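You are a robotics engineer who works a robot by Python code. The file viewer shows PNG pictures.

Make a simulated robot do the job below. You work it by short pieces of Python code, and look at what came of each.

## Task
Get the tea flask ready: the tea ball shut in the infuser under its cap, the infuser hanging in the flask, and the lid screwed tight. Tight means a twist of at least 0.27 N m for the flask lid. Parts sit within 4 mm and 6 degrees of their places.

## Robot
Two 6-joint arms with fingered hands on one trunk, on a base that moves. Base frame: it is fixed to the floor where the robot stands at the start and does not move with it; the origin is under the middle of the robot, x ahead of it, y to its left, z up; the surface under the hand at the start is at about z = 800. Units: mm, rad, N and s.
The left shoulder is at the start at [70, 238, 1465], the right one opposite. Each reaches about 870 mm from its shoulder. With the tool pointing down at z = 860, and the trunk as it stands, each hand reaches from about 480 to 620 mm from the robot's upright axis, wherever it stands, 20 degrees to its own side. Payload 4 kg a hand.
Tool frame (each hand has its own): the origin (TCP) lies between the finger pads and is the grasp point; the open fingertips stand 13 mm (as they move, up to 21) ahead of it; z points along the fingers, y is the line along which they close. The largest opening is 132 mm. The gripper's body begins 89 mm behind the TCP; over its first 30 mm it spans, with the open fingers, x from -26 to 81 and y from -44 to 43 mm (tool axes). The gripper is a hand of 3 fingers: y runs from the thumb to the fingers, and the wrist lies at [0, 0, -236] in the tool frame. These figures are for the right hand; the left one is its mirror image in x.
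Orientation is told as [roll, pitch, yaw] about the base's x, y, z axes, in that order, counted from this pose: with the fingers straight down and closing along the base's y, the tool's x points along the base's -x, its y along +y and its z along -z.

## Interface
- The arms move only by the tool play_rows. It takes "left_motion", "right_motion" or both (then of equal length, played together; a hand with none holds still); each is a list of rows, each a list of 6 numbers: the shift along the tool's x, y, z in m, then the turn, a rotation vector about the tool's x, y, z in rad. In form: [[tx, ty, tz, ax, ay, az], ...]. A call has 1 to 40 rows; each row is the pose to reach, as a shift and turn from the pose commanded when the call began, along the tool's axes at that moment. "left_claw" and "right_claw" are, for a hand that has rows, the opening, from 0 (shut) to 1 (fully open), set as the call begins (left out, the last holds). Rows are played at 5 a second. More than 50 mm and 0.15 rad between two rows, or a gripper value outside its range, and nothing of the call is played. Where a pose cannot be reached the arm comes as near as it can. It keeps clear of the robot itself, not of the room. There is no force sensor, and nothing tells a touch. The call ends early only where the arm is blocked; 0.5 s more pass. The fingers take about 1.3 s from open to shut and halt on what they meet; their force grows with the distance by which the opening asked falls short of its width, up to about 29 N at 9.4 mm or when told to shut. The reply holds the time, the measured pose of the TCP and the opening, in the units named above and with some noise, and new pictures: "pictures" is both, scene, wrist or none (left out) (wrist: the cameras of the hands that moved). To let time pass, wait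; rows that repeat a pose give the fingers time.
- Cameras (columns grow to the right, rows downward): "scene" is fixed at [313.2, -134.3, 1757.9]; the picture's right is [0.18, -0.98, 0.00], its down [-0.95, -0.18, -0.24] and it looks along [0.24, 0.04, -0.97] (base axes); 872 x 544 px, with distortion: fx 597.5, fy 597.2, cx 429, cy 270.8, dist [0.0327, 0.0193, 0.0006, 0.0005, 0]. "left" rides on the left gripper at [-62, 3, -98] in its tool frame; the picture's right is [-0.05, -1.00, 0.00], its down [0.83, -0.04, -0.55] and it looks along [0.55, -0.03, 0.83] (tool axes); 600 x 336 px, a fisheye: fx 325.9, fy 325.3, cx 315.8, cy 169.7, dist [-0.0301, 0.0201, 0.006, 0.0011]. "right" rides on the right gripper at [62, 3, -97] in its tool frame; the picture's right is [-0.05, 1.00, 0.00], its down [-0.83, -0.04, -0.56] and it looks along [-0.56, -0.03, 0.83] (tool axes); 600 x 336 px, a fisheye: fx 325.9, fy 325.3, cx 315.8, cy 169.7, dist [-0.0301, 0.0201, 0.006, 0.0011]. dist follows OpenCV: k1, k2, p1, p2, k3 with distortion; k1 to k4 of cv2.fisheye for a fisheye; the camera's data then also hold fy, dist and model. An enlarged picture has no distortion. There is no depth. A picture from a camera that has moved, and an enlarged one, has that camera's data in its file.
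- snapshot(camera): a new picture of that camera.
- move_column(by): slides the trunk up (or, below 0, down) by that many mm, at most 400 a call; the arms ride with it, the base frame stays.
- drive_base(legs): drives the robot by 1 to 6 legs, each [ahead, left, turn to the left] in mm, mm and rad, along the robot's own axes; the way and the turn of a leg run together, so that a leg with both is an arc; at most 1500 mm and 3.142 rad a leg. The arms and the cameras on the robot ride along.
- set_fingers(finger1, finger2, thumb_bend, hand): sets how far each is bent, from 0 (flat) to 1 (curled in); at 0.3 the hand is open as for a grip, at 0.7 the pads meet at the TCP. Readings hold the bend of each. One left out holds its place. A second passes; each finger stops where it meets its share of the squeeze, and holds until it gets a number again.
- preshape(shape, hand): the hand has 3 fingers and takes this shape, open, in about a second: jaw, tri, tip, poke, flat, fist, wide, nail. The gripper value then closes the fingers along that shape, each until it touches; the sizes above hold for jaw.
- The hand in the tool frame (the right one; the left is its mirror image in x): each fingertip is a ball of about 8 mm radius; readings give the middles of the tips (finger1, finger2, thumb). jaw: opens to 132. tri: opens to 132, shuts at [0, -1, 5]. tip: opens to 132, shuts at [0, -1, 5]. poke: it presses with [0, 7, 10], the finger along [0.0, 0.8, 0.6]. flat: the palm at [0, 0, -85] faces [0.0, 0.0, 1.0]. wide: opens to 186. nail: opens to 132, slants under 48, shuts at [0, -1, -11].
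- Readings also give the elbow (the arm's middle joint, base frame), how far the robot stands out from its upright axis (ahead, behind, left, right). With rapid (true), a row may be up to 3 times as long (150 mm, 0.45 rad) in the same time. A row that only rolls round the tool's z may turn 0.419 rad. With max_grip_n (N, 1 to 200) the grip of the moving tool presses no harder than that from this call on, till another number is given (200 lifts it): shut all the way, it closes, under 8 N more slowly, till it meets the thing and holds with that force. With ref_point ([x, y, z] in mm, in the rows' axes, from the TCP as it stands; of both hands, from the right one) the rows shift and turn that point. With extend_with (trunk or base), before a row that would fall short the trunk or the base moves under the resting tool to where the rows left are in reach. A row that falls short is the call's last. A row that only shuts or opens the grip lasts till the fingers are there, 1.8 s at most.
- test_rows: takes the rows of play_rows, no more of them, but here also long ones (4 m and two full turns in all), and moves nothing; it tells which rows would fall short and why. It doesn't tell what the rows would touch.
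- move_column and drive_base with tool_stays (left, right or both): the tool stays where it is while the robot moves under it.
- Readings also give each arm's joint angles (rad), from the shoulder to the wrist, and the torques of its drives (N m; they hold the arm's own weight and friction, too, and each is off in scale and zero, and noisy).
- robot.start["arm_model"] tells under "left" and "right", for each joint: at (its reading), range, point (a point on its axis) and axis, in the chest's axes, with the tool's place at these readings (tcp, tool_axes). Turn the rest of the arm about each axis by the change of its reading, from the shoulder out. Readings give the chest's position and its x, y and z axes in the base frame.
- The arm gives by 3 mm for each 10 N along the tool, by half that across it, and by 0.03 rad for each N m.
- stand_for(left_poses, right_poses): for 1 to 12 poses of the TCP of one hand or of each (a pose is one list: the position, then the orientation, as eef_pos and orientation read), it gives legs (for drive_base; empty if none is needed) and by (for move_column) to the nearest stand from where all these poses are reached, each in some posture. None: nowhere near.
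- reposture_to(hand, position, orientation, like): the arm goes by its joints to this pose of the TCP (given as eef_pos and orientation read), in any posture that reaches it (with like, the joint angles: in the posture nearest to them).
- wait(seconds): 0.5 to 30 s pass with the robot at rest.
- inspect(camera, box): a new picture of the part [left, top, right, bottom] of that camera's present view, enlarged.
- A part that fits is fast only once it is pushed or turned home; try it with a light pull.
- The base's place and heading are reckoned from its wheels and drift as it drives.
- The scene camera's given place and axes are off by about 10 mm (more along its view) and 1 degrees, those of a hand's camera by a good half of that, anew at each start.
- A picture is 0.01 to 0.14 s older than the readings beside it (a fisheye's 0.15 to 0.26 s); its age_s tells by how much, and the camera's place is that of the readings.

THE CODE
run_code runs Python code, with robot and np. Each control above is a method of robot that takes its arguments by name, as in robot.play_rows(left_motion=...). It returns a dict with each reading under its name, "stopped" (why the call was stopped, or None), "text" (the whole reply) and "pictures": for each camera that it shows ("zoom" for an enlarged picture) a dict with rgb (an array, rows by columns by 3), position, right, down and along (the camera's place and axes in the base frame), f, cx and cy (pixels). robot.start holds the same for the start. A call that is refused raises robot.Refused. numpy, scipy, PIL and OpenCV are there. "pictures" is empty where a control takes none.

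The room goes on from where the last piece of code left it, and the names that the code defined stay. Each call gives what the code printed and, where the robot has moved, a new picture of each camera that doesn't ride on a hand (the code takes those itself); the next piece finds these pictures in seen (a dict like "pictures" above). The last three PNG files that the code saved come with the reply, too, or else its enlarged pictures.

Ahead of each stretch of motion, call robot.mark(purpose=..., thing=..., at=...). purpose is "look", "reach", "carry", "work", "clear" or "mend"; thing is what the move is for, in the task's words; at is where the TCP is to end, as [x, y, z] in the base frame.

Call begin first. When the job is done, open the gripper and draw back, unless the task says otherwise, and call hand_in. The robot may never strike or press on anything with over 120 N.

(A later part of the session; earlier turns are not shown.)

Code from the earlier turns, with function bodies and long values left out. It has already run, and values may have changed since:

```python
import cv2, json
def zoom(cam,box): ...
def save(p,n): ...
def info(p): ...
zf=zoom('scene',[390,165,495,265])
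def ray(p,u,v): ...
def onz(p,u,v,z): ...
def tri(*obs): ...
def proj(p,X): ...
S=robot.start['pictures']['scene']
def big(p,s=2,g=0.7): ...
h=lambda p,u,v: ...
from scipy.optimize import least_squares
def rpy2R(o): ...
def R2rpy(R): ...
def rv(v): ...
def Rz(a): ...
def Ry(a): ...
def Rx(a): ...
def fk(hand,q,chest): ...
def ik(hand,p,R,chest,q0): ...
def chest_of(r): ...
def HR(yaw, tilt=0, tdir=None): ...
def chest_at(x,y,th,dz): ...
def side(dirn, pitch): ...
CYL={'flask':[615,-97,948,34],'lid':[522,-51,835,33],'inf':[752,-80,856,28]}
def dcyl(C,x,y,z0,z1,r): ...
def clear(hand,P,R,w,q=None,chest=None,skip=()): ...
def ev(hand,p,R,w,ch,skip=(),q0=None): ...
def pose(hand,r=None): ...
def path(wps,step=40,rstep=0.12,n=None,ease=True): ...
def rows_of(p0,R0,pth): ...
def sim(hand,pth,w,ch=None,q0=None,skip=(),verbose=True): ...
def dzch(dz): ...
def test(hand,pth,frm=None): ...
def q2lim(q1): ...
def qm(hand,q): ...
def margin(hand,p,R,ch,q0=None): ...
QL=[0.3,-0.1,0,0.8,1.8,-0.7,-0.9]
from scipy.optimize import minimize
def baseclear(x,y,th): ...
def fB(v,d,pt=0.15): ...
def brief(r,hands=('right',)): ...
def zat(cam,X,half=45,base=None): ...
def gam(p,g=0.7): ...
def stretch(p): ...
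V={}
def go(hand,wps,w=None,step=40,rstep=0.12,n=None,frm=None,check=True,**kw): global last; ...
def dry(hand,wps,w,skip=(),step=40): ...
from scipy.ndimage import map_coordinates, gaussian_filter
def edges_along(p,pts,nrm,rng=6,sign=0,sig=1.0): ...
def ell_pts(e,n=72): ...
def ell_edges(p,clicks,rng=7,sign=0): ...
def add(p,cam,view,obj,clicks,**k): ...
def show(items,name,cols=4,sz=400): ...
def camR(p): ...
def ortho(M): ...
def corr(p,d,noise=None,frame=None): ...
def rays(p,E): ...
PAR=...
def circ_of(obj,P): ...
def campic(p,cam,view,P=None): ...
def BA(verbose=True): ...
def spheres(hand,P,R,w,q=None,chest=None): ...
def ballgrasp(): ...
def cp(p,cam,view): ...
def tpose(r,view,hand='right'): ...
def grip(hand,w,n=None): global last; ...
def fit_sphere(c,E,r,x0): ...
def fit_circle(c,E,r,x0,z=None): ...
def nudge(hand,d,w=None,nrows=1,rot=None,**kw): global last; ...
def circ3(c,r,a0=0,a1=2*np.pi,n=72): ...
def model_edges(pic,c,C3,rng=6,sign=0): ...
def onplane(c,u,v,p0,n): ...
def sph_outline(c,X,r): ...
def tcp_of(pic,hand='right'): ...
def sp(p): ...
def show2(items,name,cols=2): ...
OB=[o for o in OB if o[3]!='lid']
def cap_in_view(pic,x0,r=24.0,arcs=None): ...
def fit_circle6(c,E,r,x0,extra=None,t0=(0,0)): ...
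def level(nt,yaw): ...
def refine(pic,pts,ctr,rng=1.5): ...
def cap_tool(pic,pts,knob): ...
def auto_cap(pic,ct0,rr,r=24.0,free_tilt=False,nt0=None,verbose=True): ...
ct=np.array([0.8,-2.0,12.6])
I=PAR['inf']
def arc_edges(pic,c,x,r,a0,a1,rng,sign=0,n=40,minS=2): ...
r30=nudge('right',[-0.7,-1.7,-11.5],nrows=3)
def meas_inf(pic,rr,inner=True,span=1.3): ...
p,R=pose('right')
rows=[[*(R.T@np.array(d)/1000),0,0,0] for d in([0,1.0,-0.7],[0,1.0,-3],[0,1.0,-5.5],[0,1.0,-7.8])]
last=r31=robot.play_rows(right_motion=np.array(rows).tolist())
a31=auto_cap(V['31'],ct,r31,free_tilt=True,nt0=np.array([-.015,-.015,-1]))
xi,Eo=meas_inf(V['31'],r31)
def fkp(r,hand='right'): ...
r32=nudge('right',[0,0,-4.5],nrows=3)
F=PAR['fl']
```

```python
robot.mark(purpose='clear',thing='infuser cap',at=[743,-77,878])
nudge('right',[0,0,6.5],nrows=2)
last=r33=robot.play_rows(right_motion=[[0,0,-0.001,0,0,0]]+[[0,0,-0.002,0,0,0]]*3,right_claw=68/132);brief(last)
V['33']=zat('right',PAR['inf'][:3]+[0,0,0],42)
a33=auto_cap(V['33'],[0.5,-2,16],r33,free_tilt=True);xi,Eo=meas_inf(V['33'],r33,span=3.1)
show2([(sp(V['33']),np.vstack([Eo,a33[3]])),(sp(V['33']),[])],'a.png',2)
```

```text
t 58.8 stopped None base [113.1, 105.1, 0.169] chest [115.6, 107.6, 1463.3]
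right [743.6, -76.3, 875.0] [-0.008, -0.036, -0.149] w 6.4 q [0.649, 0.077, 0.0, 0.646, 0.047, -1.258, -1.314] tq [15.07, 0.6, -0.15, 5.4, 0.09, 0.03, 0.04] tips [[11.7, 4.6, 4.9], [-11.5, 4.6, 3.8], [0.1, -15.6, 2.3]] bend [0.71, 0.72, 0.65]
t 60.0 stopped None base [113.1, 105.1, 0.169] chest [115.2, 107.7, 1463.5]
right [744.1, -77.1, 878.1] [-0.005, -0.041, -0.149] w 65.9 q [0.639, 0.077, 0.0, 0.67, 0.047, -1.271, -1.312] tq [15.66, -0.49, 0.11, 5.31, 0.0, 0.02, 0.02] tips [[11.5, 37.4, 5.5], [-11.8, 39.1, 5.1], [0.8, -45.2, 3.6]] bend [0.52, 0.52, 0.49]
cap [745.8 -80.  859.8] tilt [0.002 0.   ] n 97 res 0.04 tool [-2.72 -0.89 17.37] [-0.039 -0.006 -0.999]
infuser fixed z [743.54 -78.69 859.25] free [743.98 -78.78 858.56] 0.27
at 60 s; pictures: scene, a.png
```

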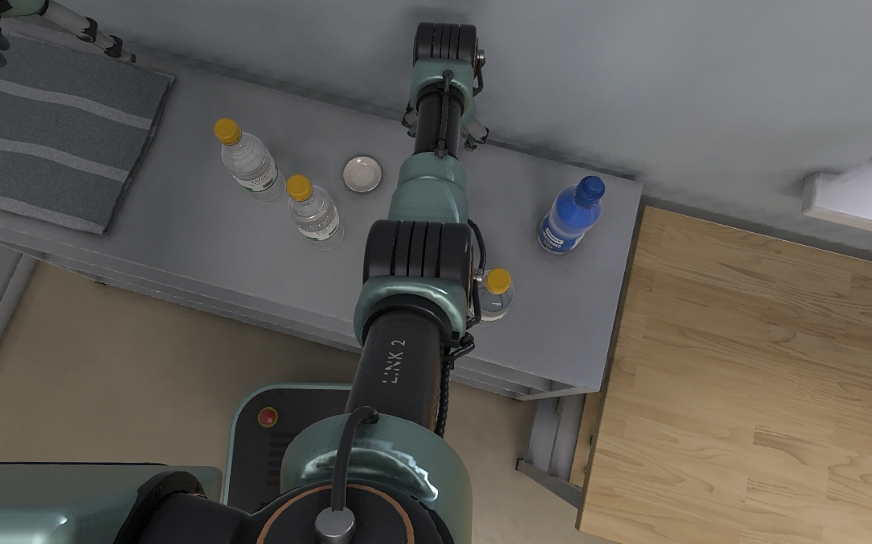

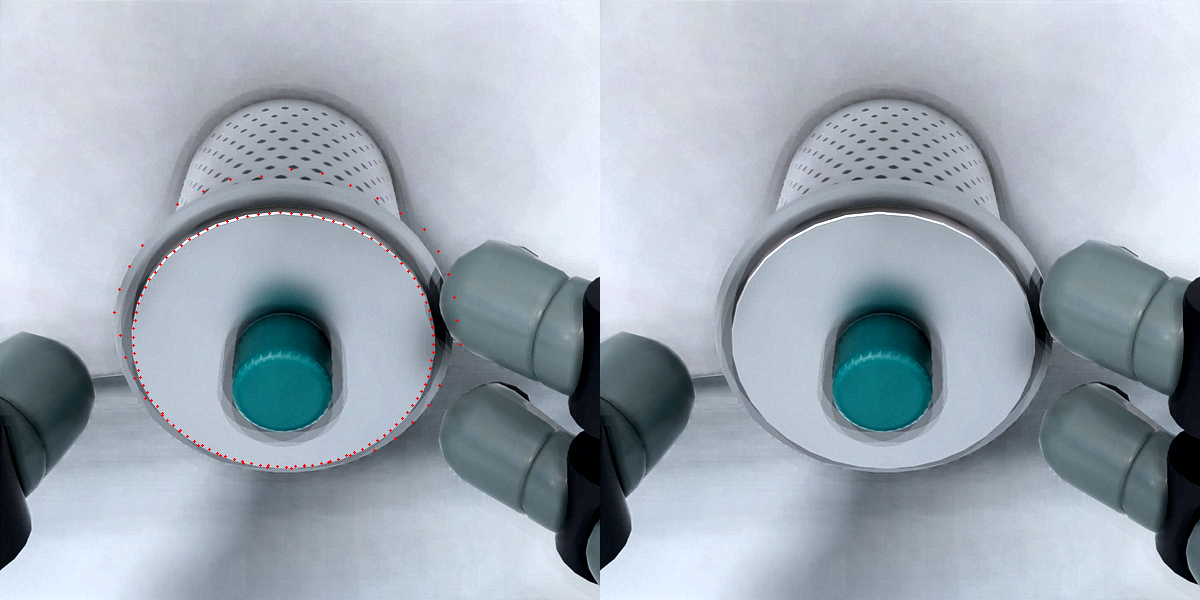

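```python
pic=V['33'];c33=corr(pic,PAR['right']);p,R=tcp_of(pic)
pts=[(114,335),(120,292),(140,250),(178,214),(230,190),(283,183),(340,191),(390,215),(422,244),(122,378),(150,422),(195,455),(245,470),(290,473),(340,465),(385,445),(420,415)]
E=refine(sp(pic),pts,(283,330),2.0)
x,res=fit_circle(c33,E,I[4],[744,-79,858]);ft=R.T@(x-p);print(x,res,ft)
show2([(sp(pic),np.vstack([E,proj(c33,circ3(x,I[4]))])),(sp(zat('right',x+[-25,4,0],12)),[])],'a.png',2)
```

```text
[745.1  -79.8  858.66] 0.09 [-1.92011231 -0.81827881 18.49164145]
at 60 s; pictures: a.png
```

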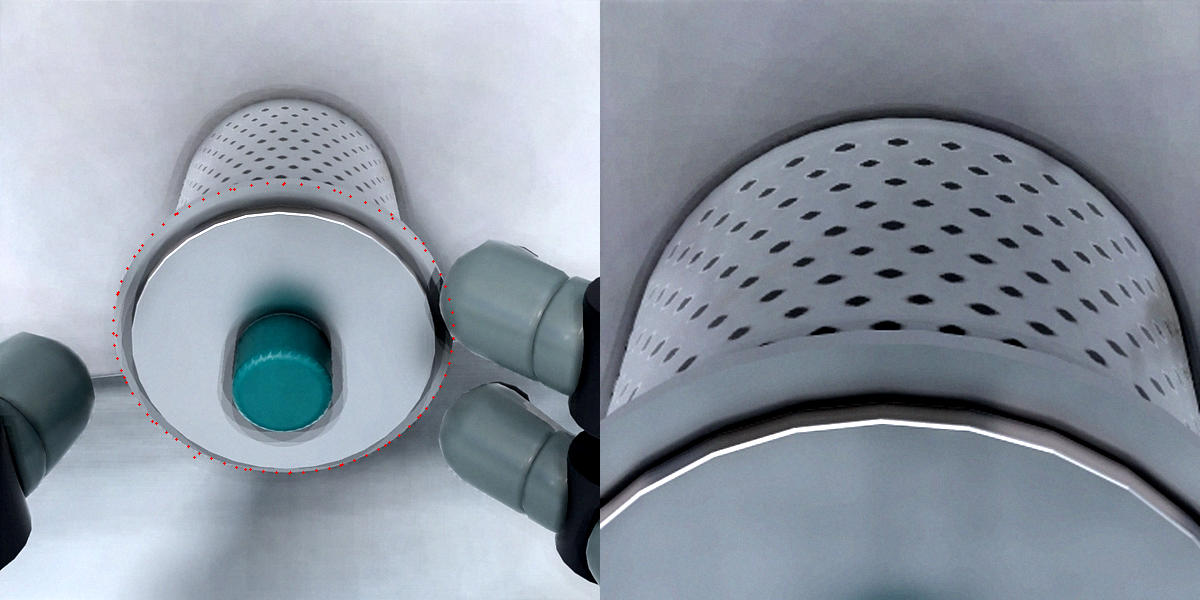

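```python
ft=np.array([-2.1,-0.85,18.9]);d=R@(ft-np.array([0,-1.3,1.8]));print(d)
robot.mark(purpose='reach',thing='infuser',at=(p+d).tolist())
nudge('right',d,nrows=3)
last=r34=robot.play_rows(right_motion=[[0]*6]*4,right_claw=0,max_grip_n=10);brief(last)
V['34']=zat('right',x,42)
a34=auto_cap(V['34'],[0,-1,0],r34,free_tilt=True)
show2([(sp(V['34']),a34[3])],'a.png',1)
```

```text
[  2.7872416   -0.03826408 -17.00741956]
t 61.8 stopped None base [113.1, 105.1, 0.169] chest [115.4, 107.7, 1463.4]
right [745.4, -77.9, 858.8] [-0.005, -0.039, -0.149] w 68.0 q [0.714, 0.075, 0.0, 0.476, 0.044, -1.152, -1.319] tq [15.83, 0.52, 0.0, 5.48, 0.07, -0.06, 0.04] tips [[11.8, 41.5, 5.0], [-11.5, 42.2, 6.2], [0.2, -42.5, 3.7]] bend [0.5, 0.49, 0.49]
t 63.7 stopped None base [113.1, 105.1, 0.169] chest [115.4, 107.7, 1463.5]
right [745.7, -77.9, 859.0] [-0.005, -0.041, -0.149] w 39.9 q [0.714, 0.075, 0.0, 0.476, 0.044, -1.152, -1.319] tq [16.18, 0.11, -0.03, 5.38, 0.03, -0.05, 0.03] tips [[12.3, 26.8, 3.5], [-11.7, 26.6, 5.4], [0.3, -27.4, 2.4]] bend [0.59, 0.59, 0.58]
cap [745.4 -77.5 859.9] tilt [-0.139 -0.055] n 13 res 0.15 tool [ 0.92 -0.59 -0.37] [ 0.037  0.123 -0.992]
at 64 s; pictures: scene, a.png
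```

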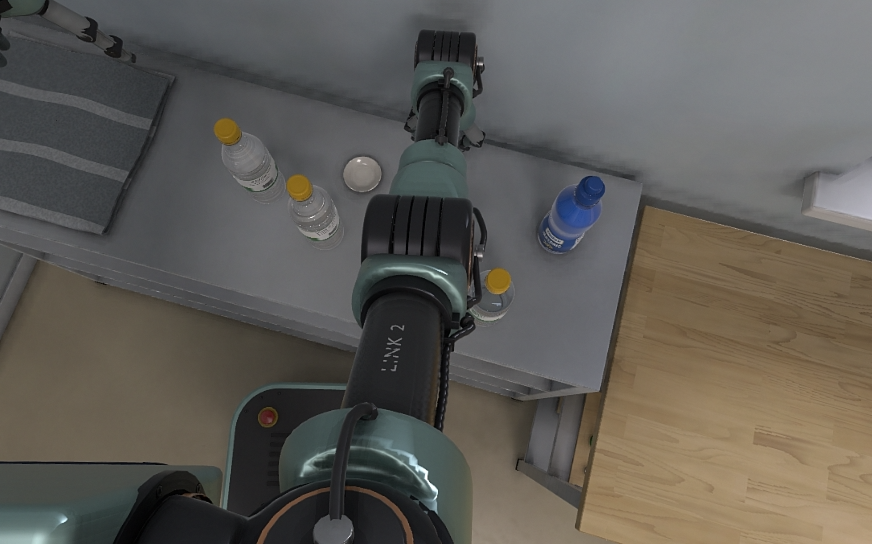

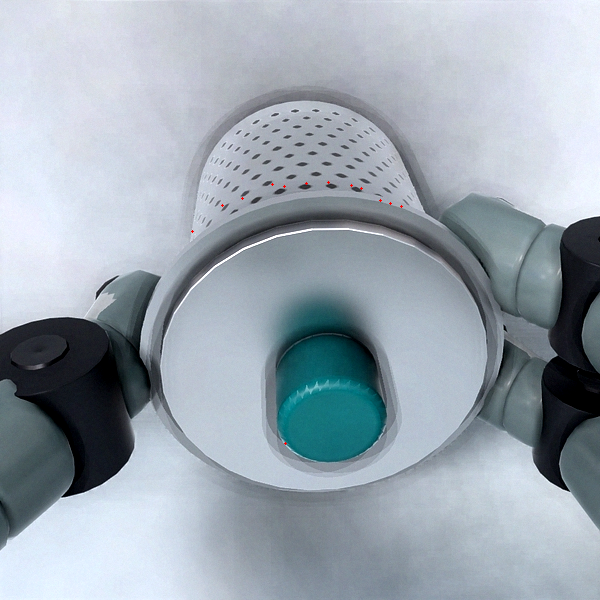

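```python
pic=V['34']
x,ct,nt=cap_tool(pic,[(163,355),(170,318),(192,280),(228,250),(270,233),(320,228),(365,234),(410,252),(452,285),(478,325),(486,365),(470,418),(430,462),(380,484),(330,490),(270,480),(215,450),(178,408)],(332,420))
a34=auto_cap(pic,ct,dict(right_fingertips=[[0,90,0]]),free_tilt=True,nt0=nt)
show2([(sp(pic),a34[3])],'a.png',1)
save(gam(robot.snapshot(camera='left')['pictures']['left']),'b.png')
```

```text
cap [748.1 -75.4 869. ] tilt [ 0.012 -0.075] res 0.11 tool [-1.85  1.89 -9.38] [ 0.034 -0.029 -0.999]
cap [747.1 -74.9 870.4] tilt [-0.085 -0.015] n 97 res 0.04 tool [ -0.82   2.22 -10.87] [-0.01   0.076 -0.997]
at 64 s; pictures: a.png, b.png
```

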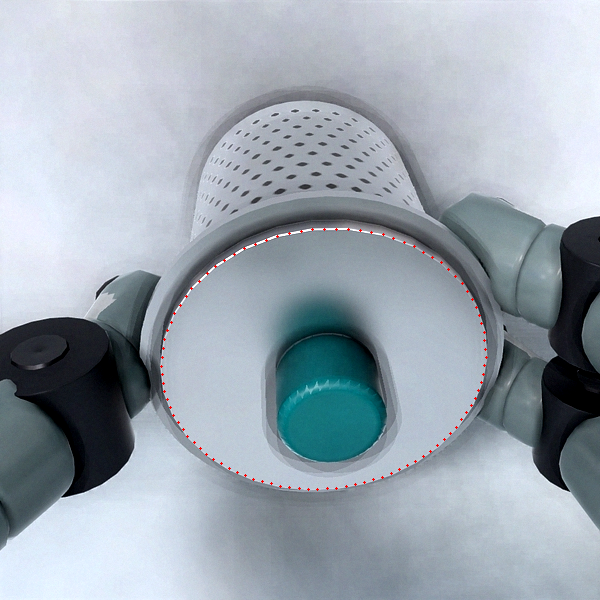

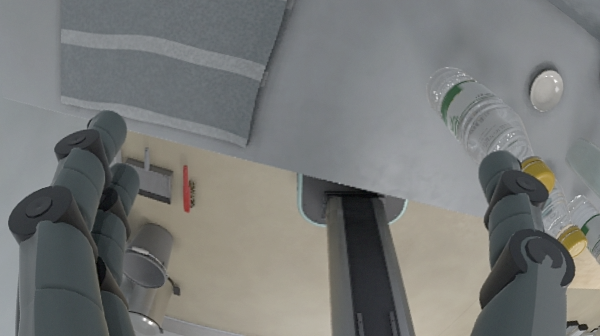

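```python
c10=cp(V['10fl'],'right','10')
print('mouth inner r',[np.hypot(*(onz(c10,u,v,F[2])-F[:3])[:2]).round(1) for u,v in[(115,380),(215,456),(340,403),(396,285),(378,222),(305,190),(240,202),(178,241)]])
c11=cp(V['11inf'],'right','11')
def axdist(c,u,v,X,n=np.array([0,0,1.])):
    o,d=ray(c,u,v);m=np.cross(d,n);return abs((X-o)@m)/np.linalg.norm(m)
print('body r',[axdist(c11,u,v,I[:3]).round(1) for u,v in[(240,143),(410,333),(190,392),(95,262)]])
# bottom outline, upright reference
p33=[(178,208),(188,170),(207,135),(240,108),(287,98),(330,107),(365,133),(388,170),(399,212)]
p34=[(192,236),(198,190),(213,147),(245,114),(293,101),(340,112),(378,143),(405,188),(420,214)]
E33=refine(sp(V['33']),p33,(288,220),2);E34=refine(sp(V['34']),p34,(300,230),2)
def sil_res(c,E,X,n,L,rb,rf=3.0):
    # signed distance of each ray to a round-edged cylinder hanging from X along -n
    out=[]
    for u,v in E:
        o,d=ray(c,u,v);t=np.linspace(90,220,1301);P=o+t[:,None]*d-X;h=-P@n;r=np.linalg.norm(P+h[:,None]*n,axis=1)
        a=r-(rb-rf);b=np.maximum(h-(L-rf),-h);s=np.where((a>0)&(b>0),np.hypot(a,b),np.maximum(a,b))-rf;out.append(s.min())
    return np.array(out)
X33=np.array([745.3,-79.8,858.3])
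s=least_squares(lambda v:sil_res(c33,E33,X33,np.array([0,0,1.]),v[0],v[1]),[57,22],diff_step=1e-3);print('L,rb',s.x,s.fun.round(2));Lb,rb=s.x
c34=corr(V['34'],PAR['right']);p,R=tcp_of(V['34'])
def nrm(v): return rv([v[0],v[1],0])@np.array([0,0,1.])
D34=a34[0][:3]
s=least_squares(lambda v:sil_res(c34,E34,D34-1.5*nrm(v),nrm(v),Lb,rb),[-0.06,-0.02],diff_step=1e-2);print('tilt',s.x,s.fun.round(2))
nI=R.T@nrm(s.x);topI=R.T@(D34-p)-2*nI;print(nI,topI,'bottom',topI-Lb*nI)
show2([(sp(V['33']),E33),(sp(V['34']),E34)],'a.png')
```

```text
mouth inner r [np.float64(25.2), np.float64(24.1), np.float64(24.5), np.float64(25.4), np.float64(26.0), np.float64(25.3), np.float64(24.8), np.float64(24.4)]
body r [np.float64(21.9), np.float64(22.3), np.float64(22.5), np.float64(23.1)]
L,rb [58.51623318 22.4492888 ] [ 0.13  0.02 -0.23  0.03  0.1   0.01 -0.03 -0.02 -0.01]
tilt [-0.10764061 -0.01689818] [-0.44 -0.92 -0.21  0.57  0.89 -0.07 -0.77 -0.55 -0.21]
[-0.00539182  0.09803391 -0.99516847] [-0.80693095  2.02580018 -8.8841593 ] bottom [-0.49142169 -3.71077523 49.34935083]
at 64 s; pictures: a.png
```

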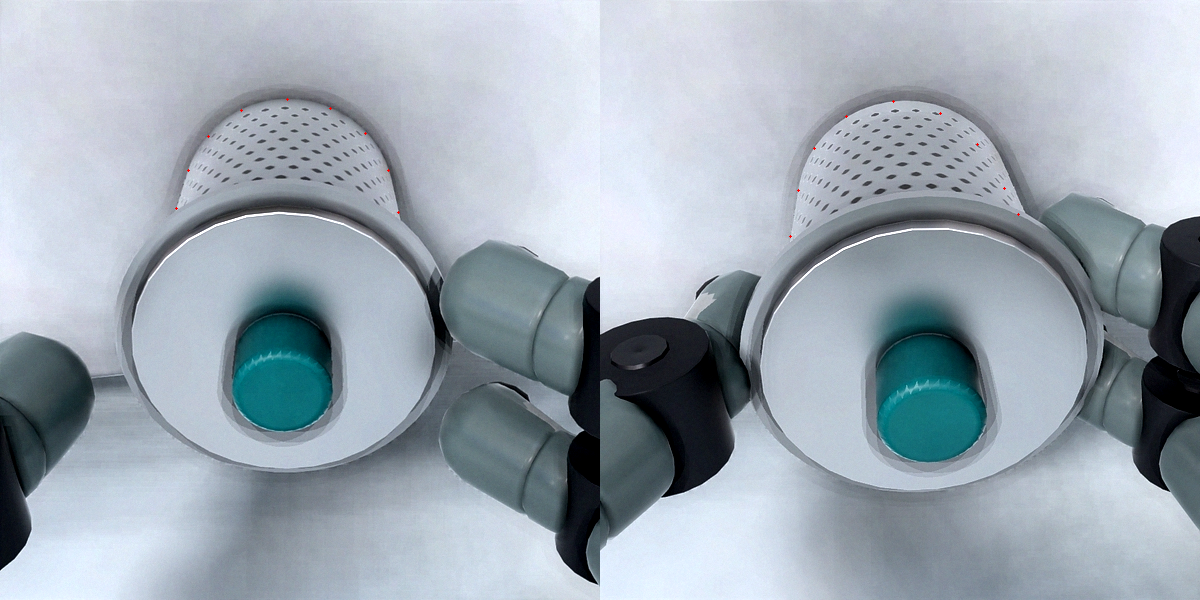

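```python
nI=np.array([-0.007,0.09,-1]);nI/=np.linalg.norm(nI);botI=np.array([-0.5,-3.4,49.3])
Rf=level(nI,0.15);Hf=F[:3]+[0,0,10]-Rf@botI;print(Hf,R2rpy(Rf))
p,R=pose('right')
wp=[(p+[-4,-1,45],Rx(0.03)@HR(-0.14,0.045)),([712,-85,975],level(nI,-0.05)@rv([0,-0.0,0])),([665,-91,1022],level(nI,0.06)),(Hf+[10,1,11],Rf),(Hf,Rf)]
dry('right',wp+[(Hf-[0,0,42],Rf)],40,skip=['inf'],step=30)
```

```text
[ 606.96997288  -98.98557129 1013.08165943] [ 0.08975817 -0.00697171  0.1496869 ]
0 [745 -78 869] [ 0.7   0.08  0.53  0.06 -1.19 -1.33] err 0.0 [('wall', 10), ('flask', 30)]
1 [743 -78 891] [ 0.62  0.09  0.73  0.09 -1.32 -1.33] err 0.0 [('wall', 12), ('flask', 38)]
2 [738 -80 920] [ 0.56  0.11  0.92  0.13 -1.45 -1.35] err 0.0 [('wall', 16), ('flask', 57)]
3 [728 -82 947] [ 0.51  0.13  1.08  0.18 -1.57 -1.38] err 0.0 [('wall', 24), ('flask', 78)]
4 [714 -85 972] [ 0.47  0.16  1.23  0.23 -1.68 -1.39] err 0.0 [('wall', 35), ('flask', 68)]
5 [698 -87 997] [ 0.42  0.18  1.37  0.26 -1.78 -1.41] err 0.0 [('wall', 51), ('flask', 62)]
6 [ 677  -89 1017] [ 0.37  0.2   1.51  0.29 -1.87 -1.42] err 0.0 [('flask', 62), ('wall', 70)]
7 [ 649  -93 1023] [ 0.29  0.22  1.65  0.32 -1.92 -1.44] err 0.0 [('flask', 56), ('wall', 97)]
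8 [ 620  -98 1024] [ 0.21  0.25  1.76  0.36 -1.95 -1.46] err 0.0 [('flask', 54), ('blue', 109)]
9 [ 607  -99 1003] [ 0.15  0.25  1.77  0.35 -1.9  -1.47] err 0.0 [('flask', 33), ('b3', 92)]
10 [607 -99 981] [ 0.13  0.23  1.72  0.33 -1.83 -1.49] err 0.0 [('flask', 11), ('b3', 76)]
11 [607 -99 971] [ 0.13  0.23  1.69  0.32 -1.8  -1.5 ] err 0.0 [('flask', 1), ('b3', 69)]
every row is in reach
at 64 s; pictures: scene
```

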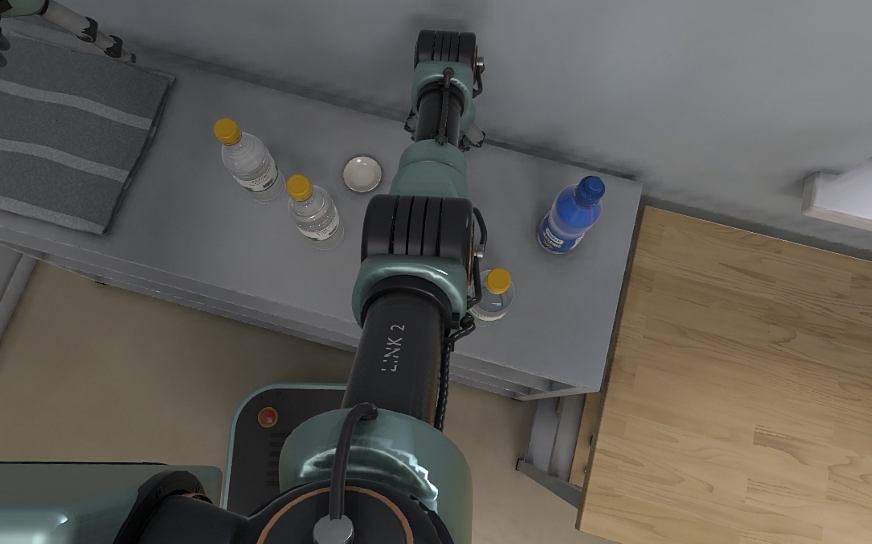

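```python
robot.mark(purpose='carry',thing='infuser',at=(Hf-[0,0,44]).tolist())
r35=go('right',wp,step=26)
p,R=pose('right')
V['35']=zat('right',F[:3]+[0,0,22],52)
save(np.hstack([gam(V['35']),stretch(V['35'])]),'a.png')
```

```text
t 66.7 stopped None base [113.1, 105.1, 0.169] chest [115.8, 106.0, 1462.8]
right [606.6, -98.6, 1014.9] [0.085, -0.005, 0.147] w 38.6 q [0.147, 0.25, 0.0, 1.815, 0.356, -1.934, -1.454] tq [9.59, 1.88, -0.02, 5.92, 0.18, -0.15, 0.09] tips [[12.4, 27.7, 4.6], [-11.7, 26.6, 5.4], [-0.3, -27.0, 2.6]] bend [0.59, 0.58, 0.58]
at 67 s; pictures: scene, a.png
```

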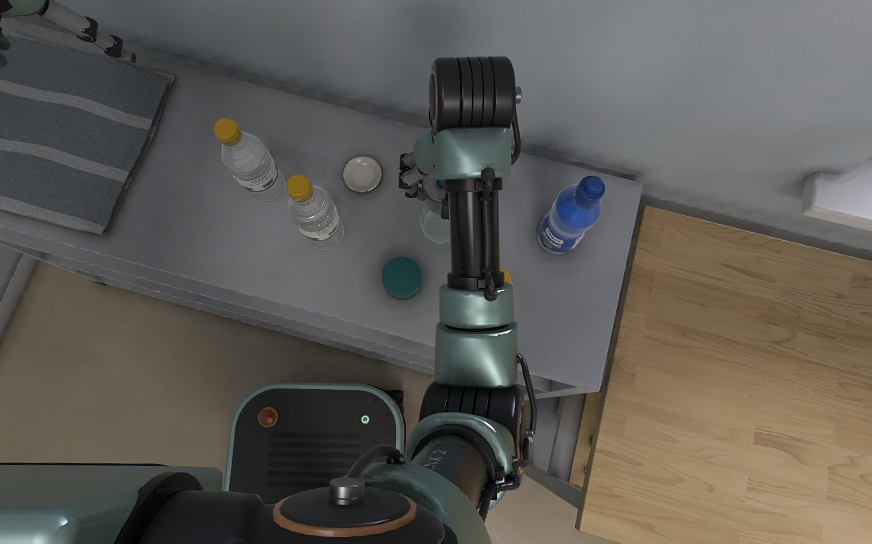

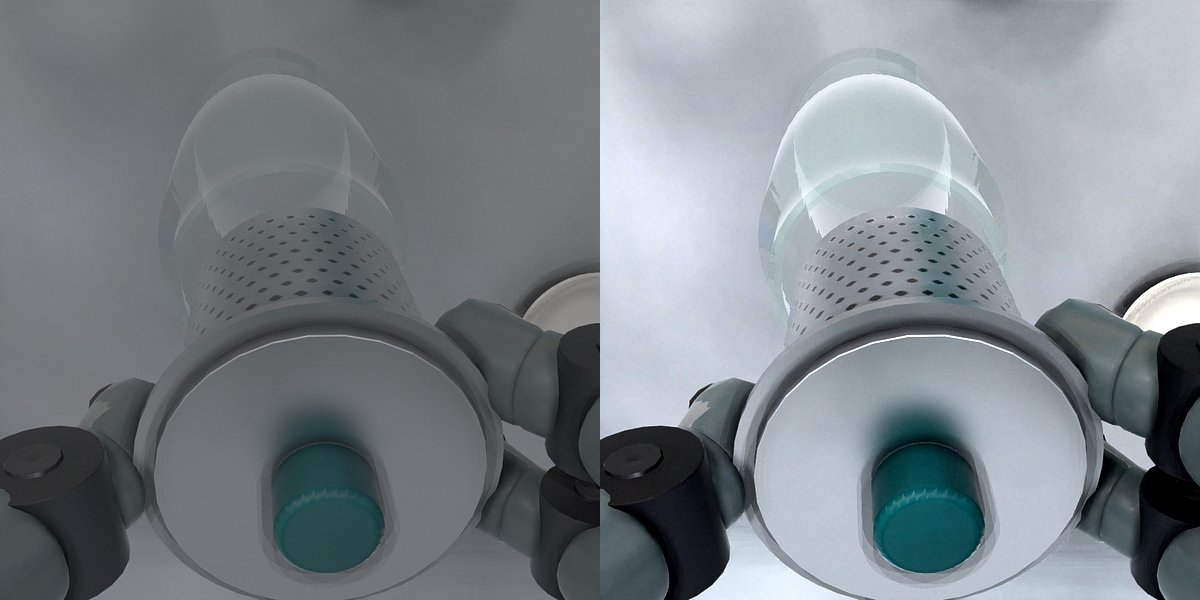

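```python
pic=V['35'];c35=corr(pic,PAR['right']);p,R=tcp_of(pic)
V['35b']=zat('right',F[:3]+[-8,0,0],38);pb=V['35b'];cb=corr(pb,PAR['right'])
a35=auto_cap(pic,[-0.8,2.2,-10.9],dict(right_fingertips=[[0,90,0]]),free_tilt=True,nt0=nI)
E35=refine(sp(pic),[(188,338),(200,285),(220,242),(255,215),(298,207),(345,216),(385,247),(408,288),(418,315)],(300,330),2)
D=a35[0][:3]
s=least_squares(lambda v:sil_res(c35,E35,D-1.5*nrm(v),nrm(v),Lb,rb),[0.01,0.01],diff_step=1e-1);print('tilt',s.x,s.fun.round(2))
B=D-(1.5+Lb)*nrm(s.x);print('top',D,'bottom',B,'flask',F)
show2([(sp(pb),np.vstack([proj(cb,circ3(F,F[3])),proj(cb,circ3(F,25))])),(sp(pb),[])],'a.png')
```

```text
cap [ 605.8  -96.6 1025.4] tilt [0.01 0.  ] n 84 res 0.03 tool [ -0.91   2.38 -10.47] [-0.007  0.077 -0.997]
tilt [0.01575059 0.01158673] [-0.27 -0.9   0.41  0.22  0.38 -0.01 -0.44 -0.3  -0.19]
top [ 605.82323079  -96.62138133 1025.37628618] bottom [605.12788302 -95.67615054 965.37152574] flask [607.65093795 -97.83836621 953.68003793  27.0173183 ]
at 67 s; pictures: a.png
```

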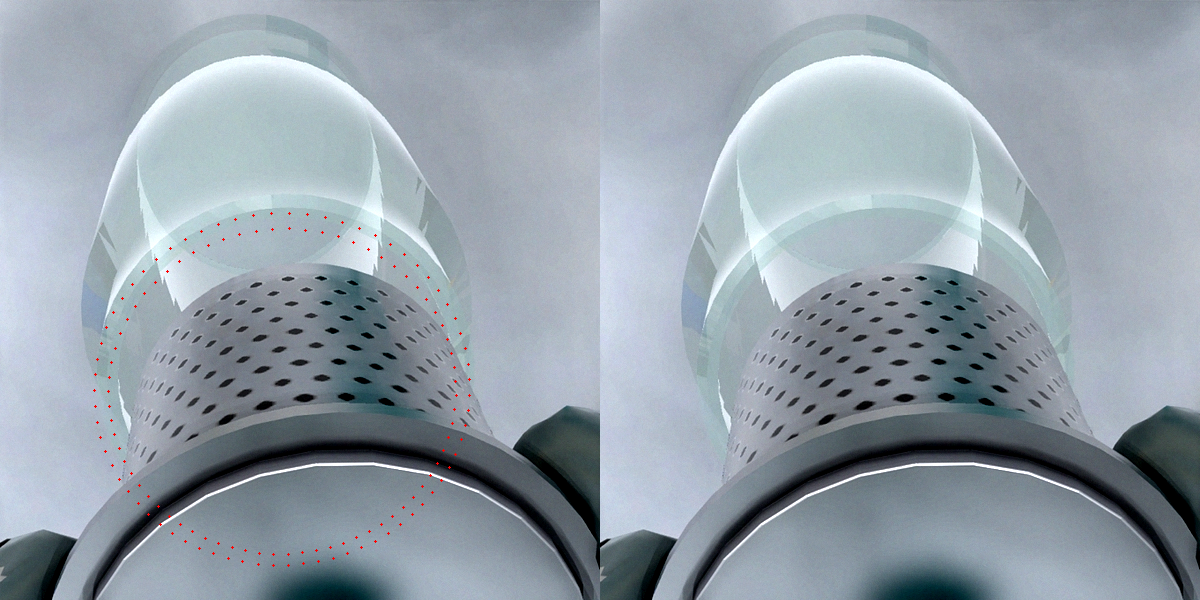

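```python
def clahe(p,clip=6):
    im=p['rgb'];lab=cv2.cvtColor(im,cv2.COLOR_RGB2LAB).astype(float);l=lab[...,0];lo=gaussian_filter(l,25);o=np.clip(140+(l-lo)*8,0,255)
    a=np.clip(128+(lab[...,1]-gaussian_filter(lab[...,1],40))*5,0,255);q=dict(p);q['rgb']=cv2.cvtColor(np.stack([o,a,np.full_like(o,128)],-1).astype(np.uint8),cv2.COLOR_LAB2RGB);return q
pts=[(102,372),(105,335),(118,297),(148,255),(195,218),(240,201),(290,194),(340,200),(385,220),(425,255),(455,302),(467,350)]
E=refine(clahe(pb),pts,(285,365),3)
print(fit_circle(cb,E,27.0,F[:3]))
OB.append((pb,'right','35','fl',E));OB=[o for o in OB if not(o[2]=='2' and o[3]=='fl')]
BA();F=PAR['fl']
show2([(clahe(pb),E),(clahe(pb),proj(cp(pb,'right','35'),circ3(F,F[3]))),(clahe(V['10fl']),proj(cp(V['10fl'],'right','10'),circ3(F,F[3]))),(clahe(zf),proj(cp(zf,'scene','s'),circ3(F,F[3])))],'a.png')
```

```text
(array([606.43, -97.03, 947.65]), 0.16)
   2 inf_in rms 0.04 mean 0.02
   2 inf_out rms 0.05 mean -0.02
   2 dish rms 0.04 mean -0.00
   2 ball rms 0.05 mean -0.01
   3 inf_in rms 0.05 mean 0.02
   3 inf_out rms 0.05 mean 0.01
   3 dish rms 0.06 mean 0.04
   3 ball rms 0.04 mean 0.01
   s inf_in rms 0.06 mean 0.04
   s inf_out rms 0.07 mean 0.02
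   s dish rms 0.10 mean 0.01
   s ball rms 0.11 mean 0.02
   4 inf_in rms 0.05 mean 0.01
   4 dish rms 0.08 mean -0.04
   4 ball rms 0.06 mean -0.01
   9 inf_in rms 0.04 mean 0.02
   10 inf_in rms 0.06 mean -0.05
   10 fl rms 0.21 mean 0.19
   s fl rms 0.79 mean -0.46
   11 cap rms 0.07 mean 0.05
   s cap rms 0.13 mean 0.02
   0 cap rms 0.08 mean -0.05
   11 inf_in rms 0.12 mean -0.02
   21 inf_in rms 0.03 mean -0.00
   35 fl rms 0.32 mean -0.07
   tip 1.08
   tip 1.96
   tip 1.14
   tip 1.29
   tip 1.32
   tip 1.87
   11 knob 0.05
   s knob 0.12
   0 knob 0.05
right [ 1.4 -2.7 -3.5  1.8  5.9  2.1] +- [0.5 0.5 0.9 1.7 2.  2.1]
left [-0.  0.  0.  0.  0.  0.] +- [4. 4. 4. 9. 9. 9.]
scene [  1.4  -5.5   4.7 -10.5  -1.8  -7.2] +- [4.  3.  2.4 3.1 4.1 2.3]
inf [742.2 -78.7 859.6  20.4  27.2] +- [0.8 0.6 0.9 0.1 0.1]
dish [684.7  46.2 812.4  32. ] +- [0.8 0.8 1.2 0.2]
ball [684.7  46.1 817.   11.9] +- [0.8 0.8 1.3 0.1]
n2 [ 0.3  3.7  0.8  3.2 -1.4  1.5] +- [0.9 0.9 0.9 2.5 2.9 2.1]
n3 [ 0.7 -0.4 -0.7 -0.6  0.4 -0.1] +- [0.5 0.5 0.5 1.6 1.6 1.5]
n4 [-1.  -0.4  1.5  0.3  0.2 -0.2] +- [0.5 0.5 0.4 1.6 1.7 1.5]
n9 [ 0.3 -0.4 -0.7 -0.   0.5 -0.2] +- [0.5 0.5 0.5 1.9 1.9 2. ]
fl [607.  -97.4 952.6  27. ] +- [0.7 0.7 1.4 0.2]
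n10 [-1.5 -0.3 -0.4 -0.9  0.  -0. ] +- [0.5 0.6 0.6 1.7 1.7 1.9]
cap [ 519.7 -349.5  808.9   24. ] +- [1.1 0.8 1.7 0.2]
knob [ 519.6 -349.4  820.4] +- [1.2 0.8 2. ]
n11 [-0.2  0.1 -1.1  0.5  1.   0.3] +- [0.7 0.7 0.5 1.6 1.5 1.5]
n0 [-0.   0.   0.1  0.1 -0.1  0. ] +- [0.8 0.8 0.8 2.  2.  2. ]
f0 [-0.1  1.5 -0.4] +- [2.3 1.4 7.3]
n21 [ 0.3  0.9  0.1  0.7 -0.3  0.4] +- [0.5 0.5 0.5 1.9 1.9 2. ]
n35 [ 1.2 -0.2  1.  -0.1 -1.6 -0.2] +- [0.5 0.6 0.7 1.9 1.9 2. ]
at 67 s; pictures: a.png
```

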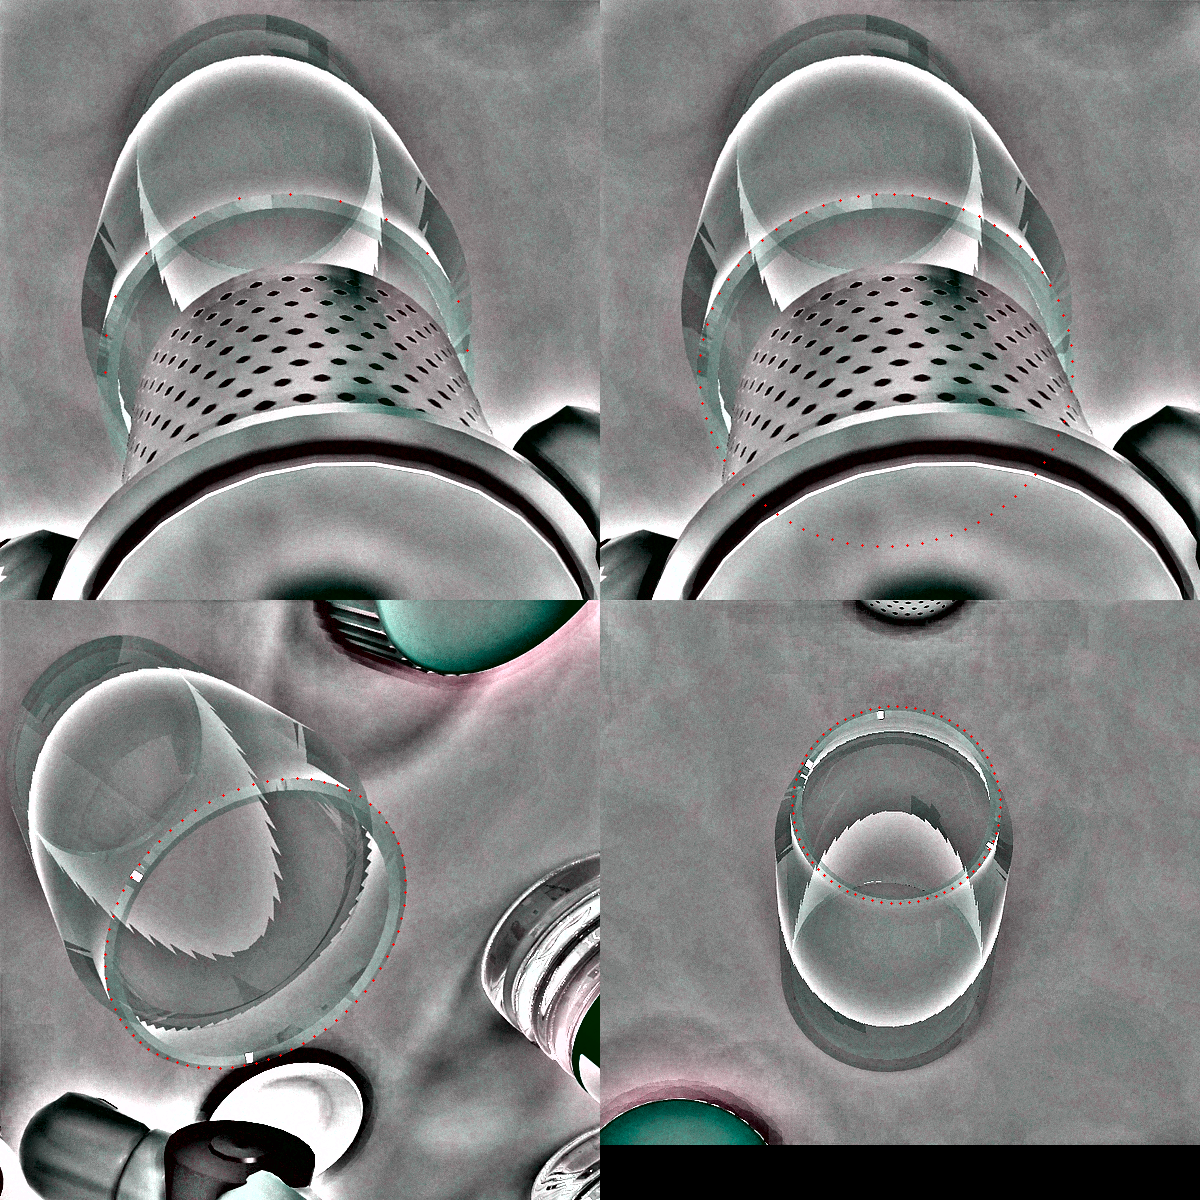

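```python
robot.mark(purpose='carry',thing='infuser',at=[607,-99,969])
p,R=pose('right')
rows=[[*(R.T@np.array(d)/1000),0,0,0] for d in([.5,-.8,-3],[.6,-1,-9],[.6,-1,-16],[.6,-1,-24],[.6,-1,-32],[.6,-1,-39],[.6,-1,-43.5],[.6,-1,-45.5])]
last=r36=robot.play_rows(right_motion=np.array(rows).tolist());brief(last)
V['36']=zat('right',F[:3]+[0,0,8],48)
a36=auto_cap(V['36'],[-0.8,2.2,-10.9],dict(right_fingertips=[[0,90,0]]),free_tilt=True,nt0=nI)
save(np.hstack([stretch(V['36']),clahe(V['36'])['rgb']]),'a.png')
```

```text
t 69.5 stopped None base [113.1, 105.1, 0.169] chest [115.5, 105.9, 1462.8]
right [607.2, -98.0, 967.9] [0.085, -0.005, 0.147] w 38.6 q [0.119, 0.22, 0.0, 1.702, 0.312, -1.803, -1.499] tq [9.64, 1.42, 0.04, 5.68, 0.02, 0.03, -0.02] tips [[12.4, 27.7, 4.6], [-11.7, 26.6, 5.4], [-0.3, -27.0, 2.6]] bend [0.59, 0.58, 0.58]
cap [608.3 -97.6 979.8] tilt [ 0.012 -0.001] n 97 res 0.04 tool [ -0.7    2.5  -10.77] [-0.005  0.076 -0.997]
at 69 s; pictures: scene, a.png
```

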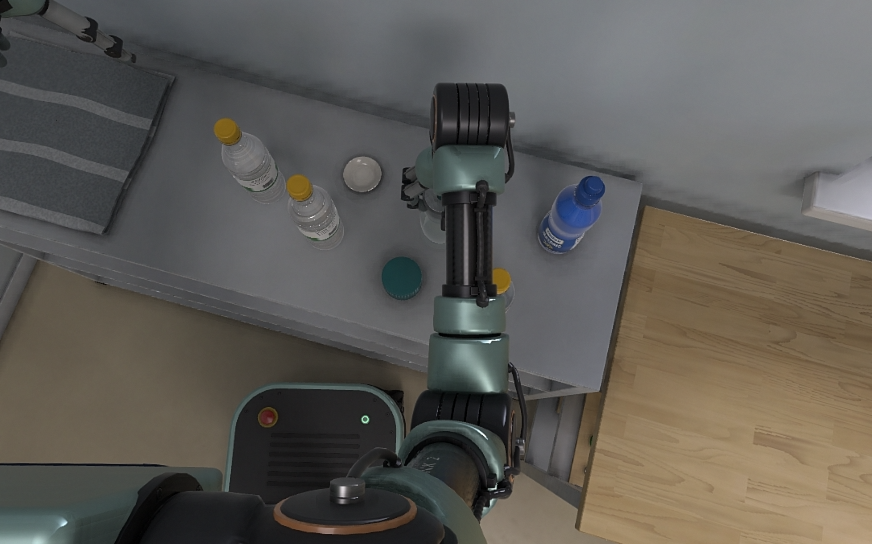

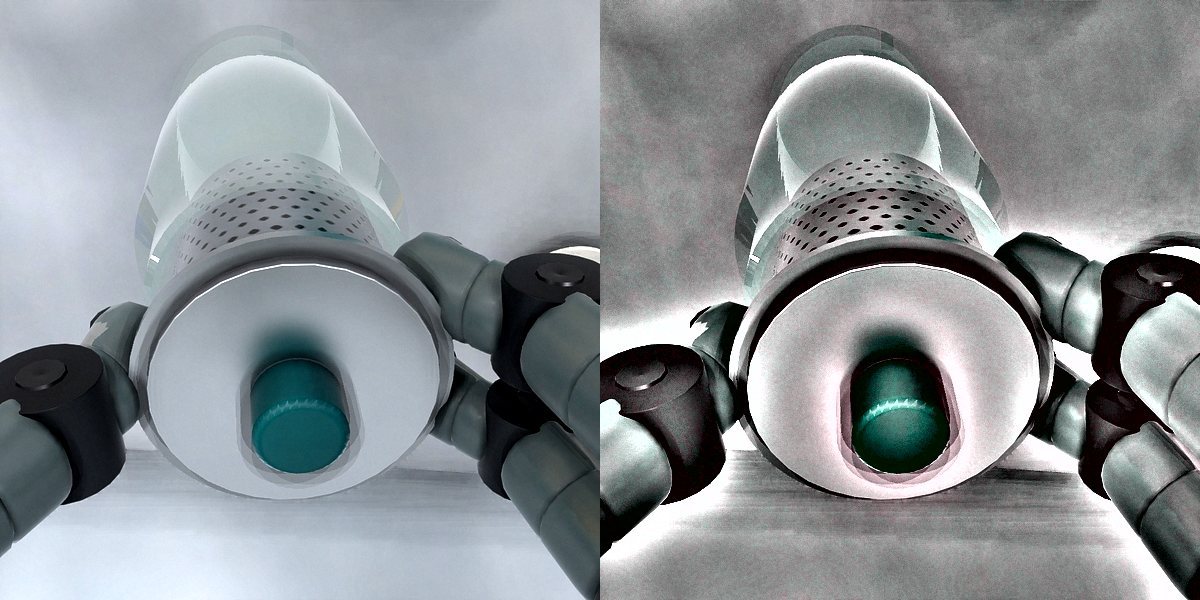

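```python
robot.mark(purpose='carry',thing='infuser',at=[607,-98,964])
r37=nudge('right',[0,0,-4],w=47,nrows=4)
V['37']=zat('right',F[:3]+[0,0,8],48)
robot.mark(purpose='clear',thing='infuser',at=[607,-98,964])
r38=grip('right',80)
V['38']=zat('right',F[:3]+[0,0,8],48)
save(np.hstack([stretch(V['37']),stretch(V['38'])]),'a.png')
```

```text
t 70.3 stopped None base [113.1, 105.1, 0.169] chest [115.4, 106.0, 1462.8]
right [607.0, -98.5, 964.8] [0.085, -0.005, 0.147] w 44.6 q [0.119, 0.218, 0.0, 1.689, 0.309, -1.791, -1.504] tq [8.73, 1.41, -0.05, 5.88, 0.07, 0.05, 0.0] tips [[12.2, 30.0, 4.8], [-12.0, 30.7, 6.0], [-0.2, -32.2, 4.7]] bend [0.57, 0.56, 0.56]
t 71.1 stopped None base [113.1, 105.1, 0.169] chest [115.3, 105.9, 1462.8]
right [607.1, -98.9, 964.7] [0.085, -0.005, 0.147] w 78.0 q [0.119, 0.218, 0.0, 1.689, 0.311, -1.791, -1.504] tq [9.36, 2.35, -0.1, 5.66, 0.13, -0.05, 0.04] tips [[11.9, 47.1, 4.5], [-11.8, 47.3, 6.1], [0.1, -48.6, 4.2]] bend [0.46, 0.46, 0.47]
at 71 s; pictures: scene, a.png
```

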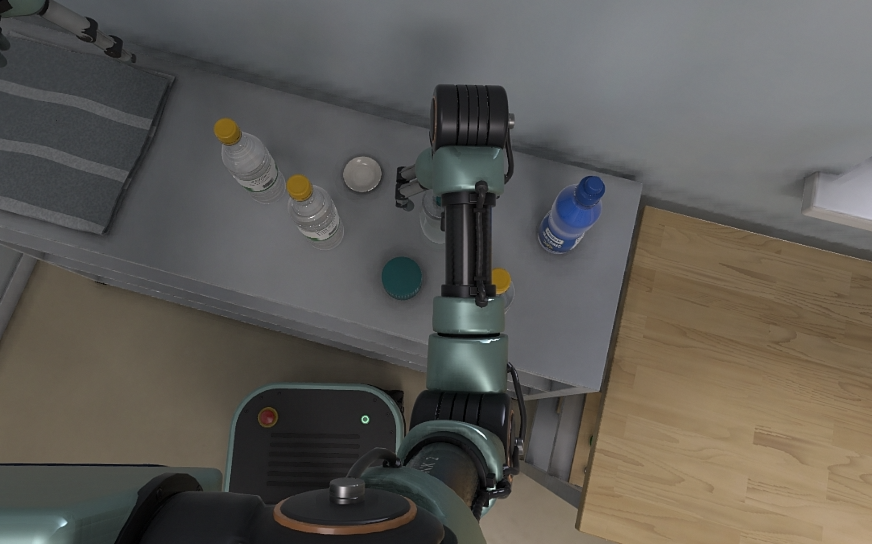

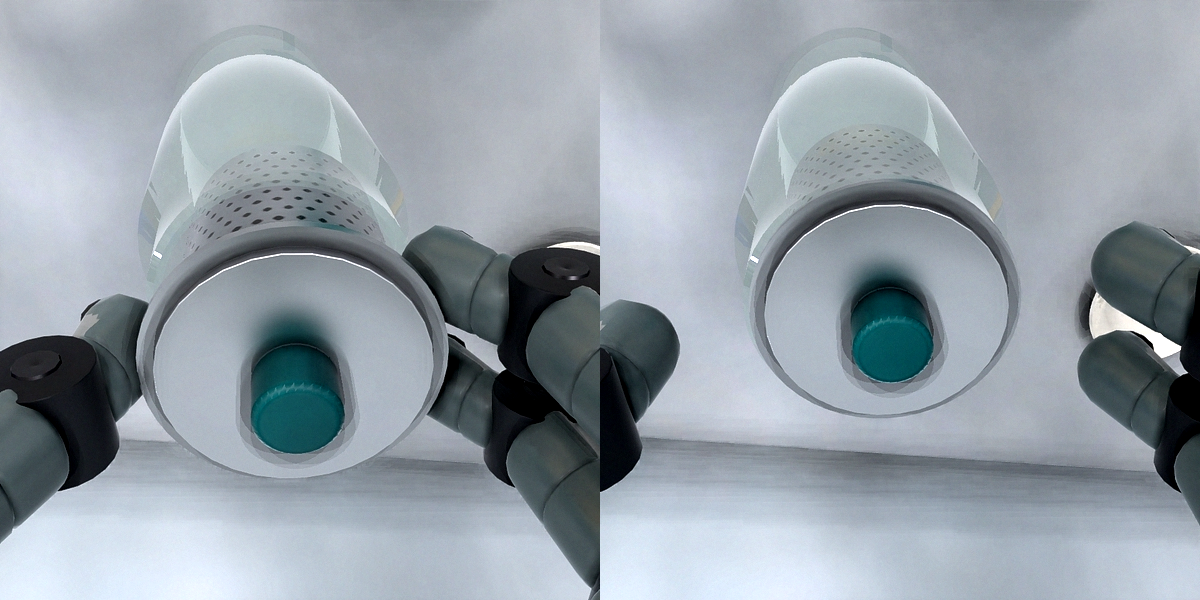

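```python
pic=V['38'];c38=corr(pic,PAR['right']);p,R=tcp_of(pic)
x,ct,nt=cap_tool(pic,[(165,315),(172,275),(195,240),(235,213),(290,205),(340,214),(380,242),(402,280),(406,320),(390,365),(350,400),(285,414),(230,403),(185,367)],(292,352))
a38=auto_cap(pic,ct,r38,free_tilt=True)
E=refine(sp(pic),[(150,310),(158,262),(185,220),(230,190),(290,181),(345,192),(390,223),(415,265),(421,315),(403,365),(360,402),(290,418),(225,405),(175,368)],(286,300),2)
xf,res=fit_circle(c38,E,I[4],a38[0][:3]);print('flange',xf,res)
# flask body silhouette -> lateral place of its axis
sl=[(160,165),(175,122),(143,215)];sr=[(352,115),(378,163),(395,195)]
show2([(clahe(pic),np.vstack([E,proj(c38,circ3(F-[0,0,1,0],27))])),(clahe(pic),[])],'a.png')
print(F)
```

```text
cap [608.5 -96.8 955.8] tilt [ 0.033 -0.018] res 0.11 tool [-0.05  1.48  9.9 ] [ 0.016  0.058 -0.998]
cap [608.9 -96.8 954.9] tilt [ 0.001 -0.002] n 97 res 0.04 tool [-0.43  1.35 10.79] [-0.005  0.087 -0.996]
flange [607.86 -96.82 953.78] 0.27
[607.01882479 -97.38157483 952.6490612   26.99753623]
at 71 s; pictures: a.png
```

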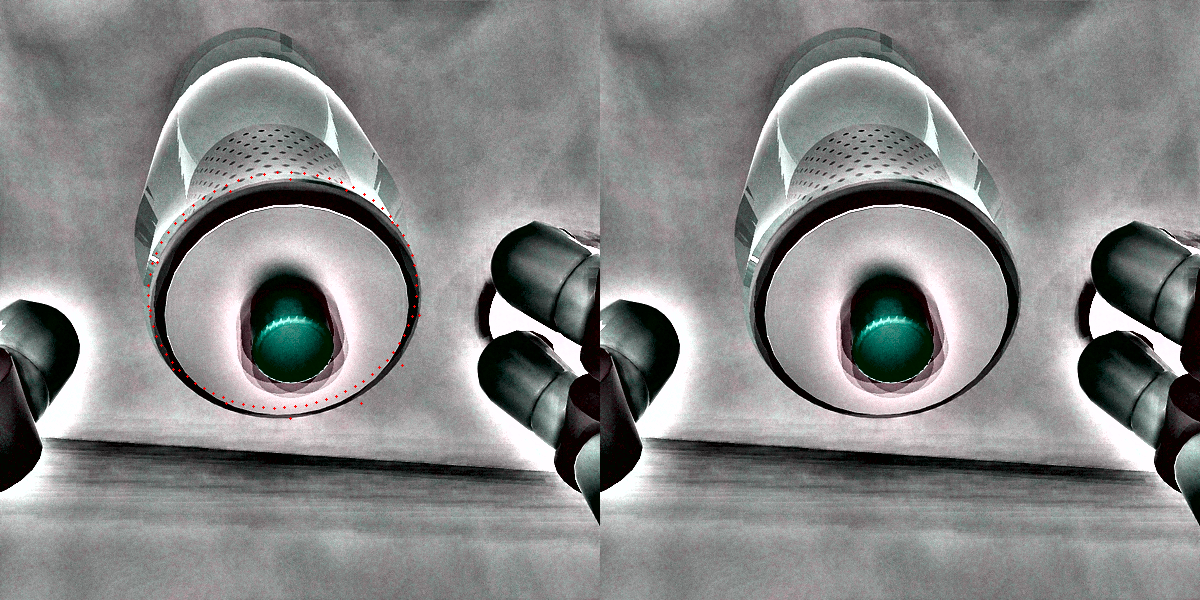

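```python
Sc=corr(S,PAR['scene'])
print('desk foot',[onz(Sc,u,v,z).round(0) for u,v,z in[(518,458,0),(518,468,0),(518,463,30),(578,507,300),(578,528,750),(535,402,0)]])
FX=np.array([607,-97.3,0]);CYL['flask']=[607,-97.3,940,31.5];CYL['neck']=[607,-97.3,967,27.5];CYL.pop('inf',None);CYL['dish']=[682,50,812,32]
def fB(v,d,pt=0.15):
    x,y,th,dz=v;ch=chest_at(x,y,th,dz)
    return [margin('right',[607,-97.3,z],HR(th),ch,[1.1,-0.2,0,0.5,-0.1,-1.7,-1.6])[0] for z in(950,1012)]+[margin('left',[607,-97.3,860],side(d,pt),ch,QL)[0]]
for d,pt in((2.33,0.15),(2.4,0.15),(2.33,0.25)):
  for th in(0.1,0.169,0.25):
    x0=np.array([607,-97])-660*np.array([np.cos(th),np.sin(th)])+65*np.array([-np.sin(th),np.cos(th)])
    o=minimize(lambda v:-min(fB([v[0],v[1],th,v[2]],d,pt)),[x0[0],x0[1],-150],method='Nelder-Mead',options=dict(maxfev=110,initial_simplex=np.array([x0[0],x0[1],-150])+np.vstack([np.zeros(3),20*np.eye(3)])))
    print(d,pt,th,o.x.round(0),np.round(fB([o.x[0],o.x[1],th,o.x[2]],d,pt),3),ev('left',[607,-97.3,860],side(d,pt),62,chest_at(o.x[0],o.x[1],th,o.x[2]),['flask','lid','neck'],QL))
L2=robot.snapshot(camera='left')['pictures']['left'];save(big(L2),'a.png')
```

```text
desk foot [array([ 246., -402.,    0.]), array([ 219., -406.,    0.]), array([ 234., -400.,   30.]), array([ 180., -506.,  300.]), array([ 193., -395.,  750.]), array([ 406., -427.,    0.])]
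2.33 0.15 0.1 [ -59. -104. -135.] [0.121 0.122 0.121] 0.12/table22
2.33 0.15 0.169 [ -60. -147. -154.] [0.144 0.144 0.144] 0.14/table22
2.33 0.15 0.25 [ -58. -197. -180.] [0.17  0.173 0.17 ] 0.17/table22
2.4 0.15 0.1 [ -55. -107. -119.] [0.097 0.099 0.097] 0.10/table22
2.4 0.15 0.169 [ -57. -150. -135.] [0.121 0.122 0.121] 0.12/table22
2.4 0.15 0.25 [ -55. -200. -158.] [0.148 0.148 0.148] 0.15/table22
2.33 0.25 0.1 [ -55. -100. -111.] [0.109 0.109 0.108] 0.11/b226
2.33 0.25 0.169 [ -58. -143. -131.] [0.131 0.135 0.131] 0.13/b228
2.33 0.25 0.25 [ -56. -195. -156.] [0.159 0.159 0.159] 0.16/b231
at 71 s; pictures: a.png
```

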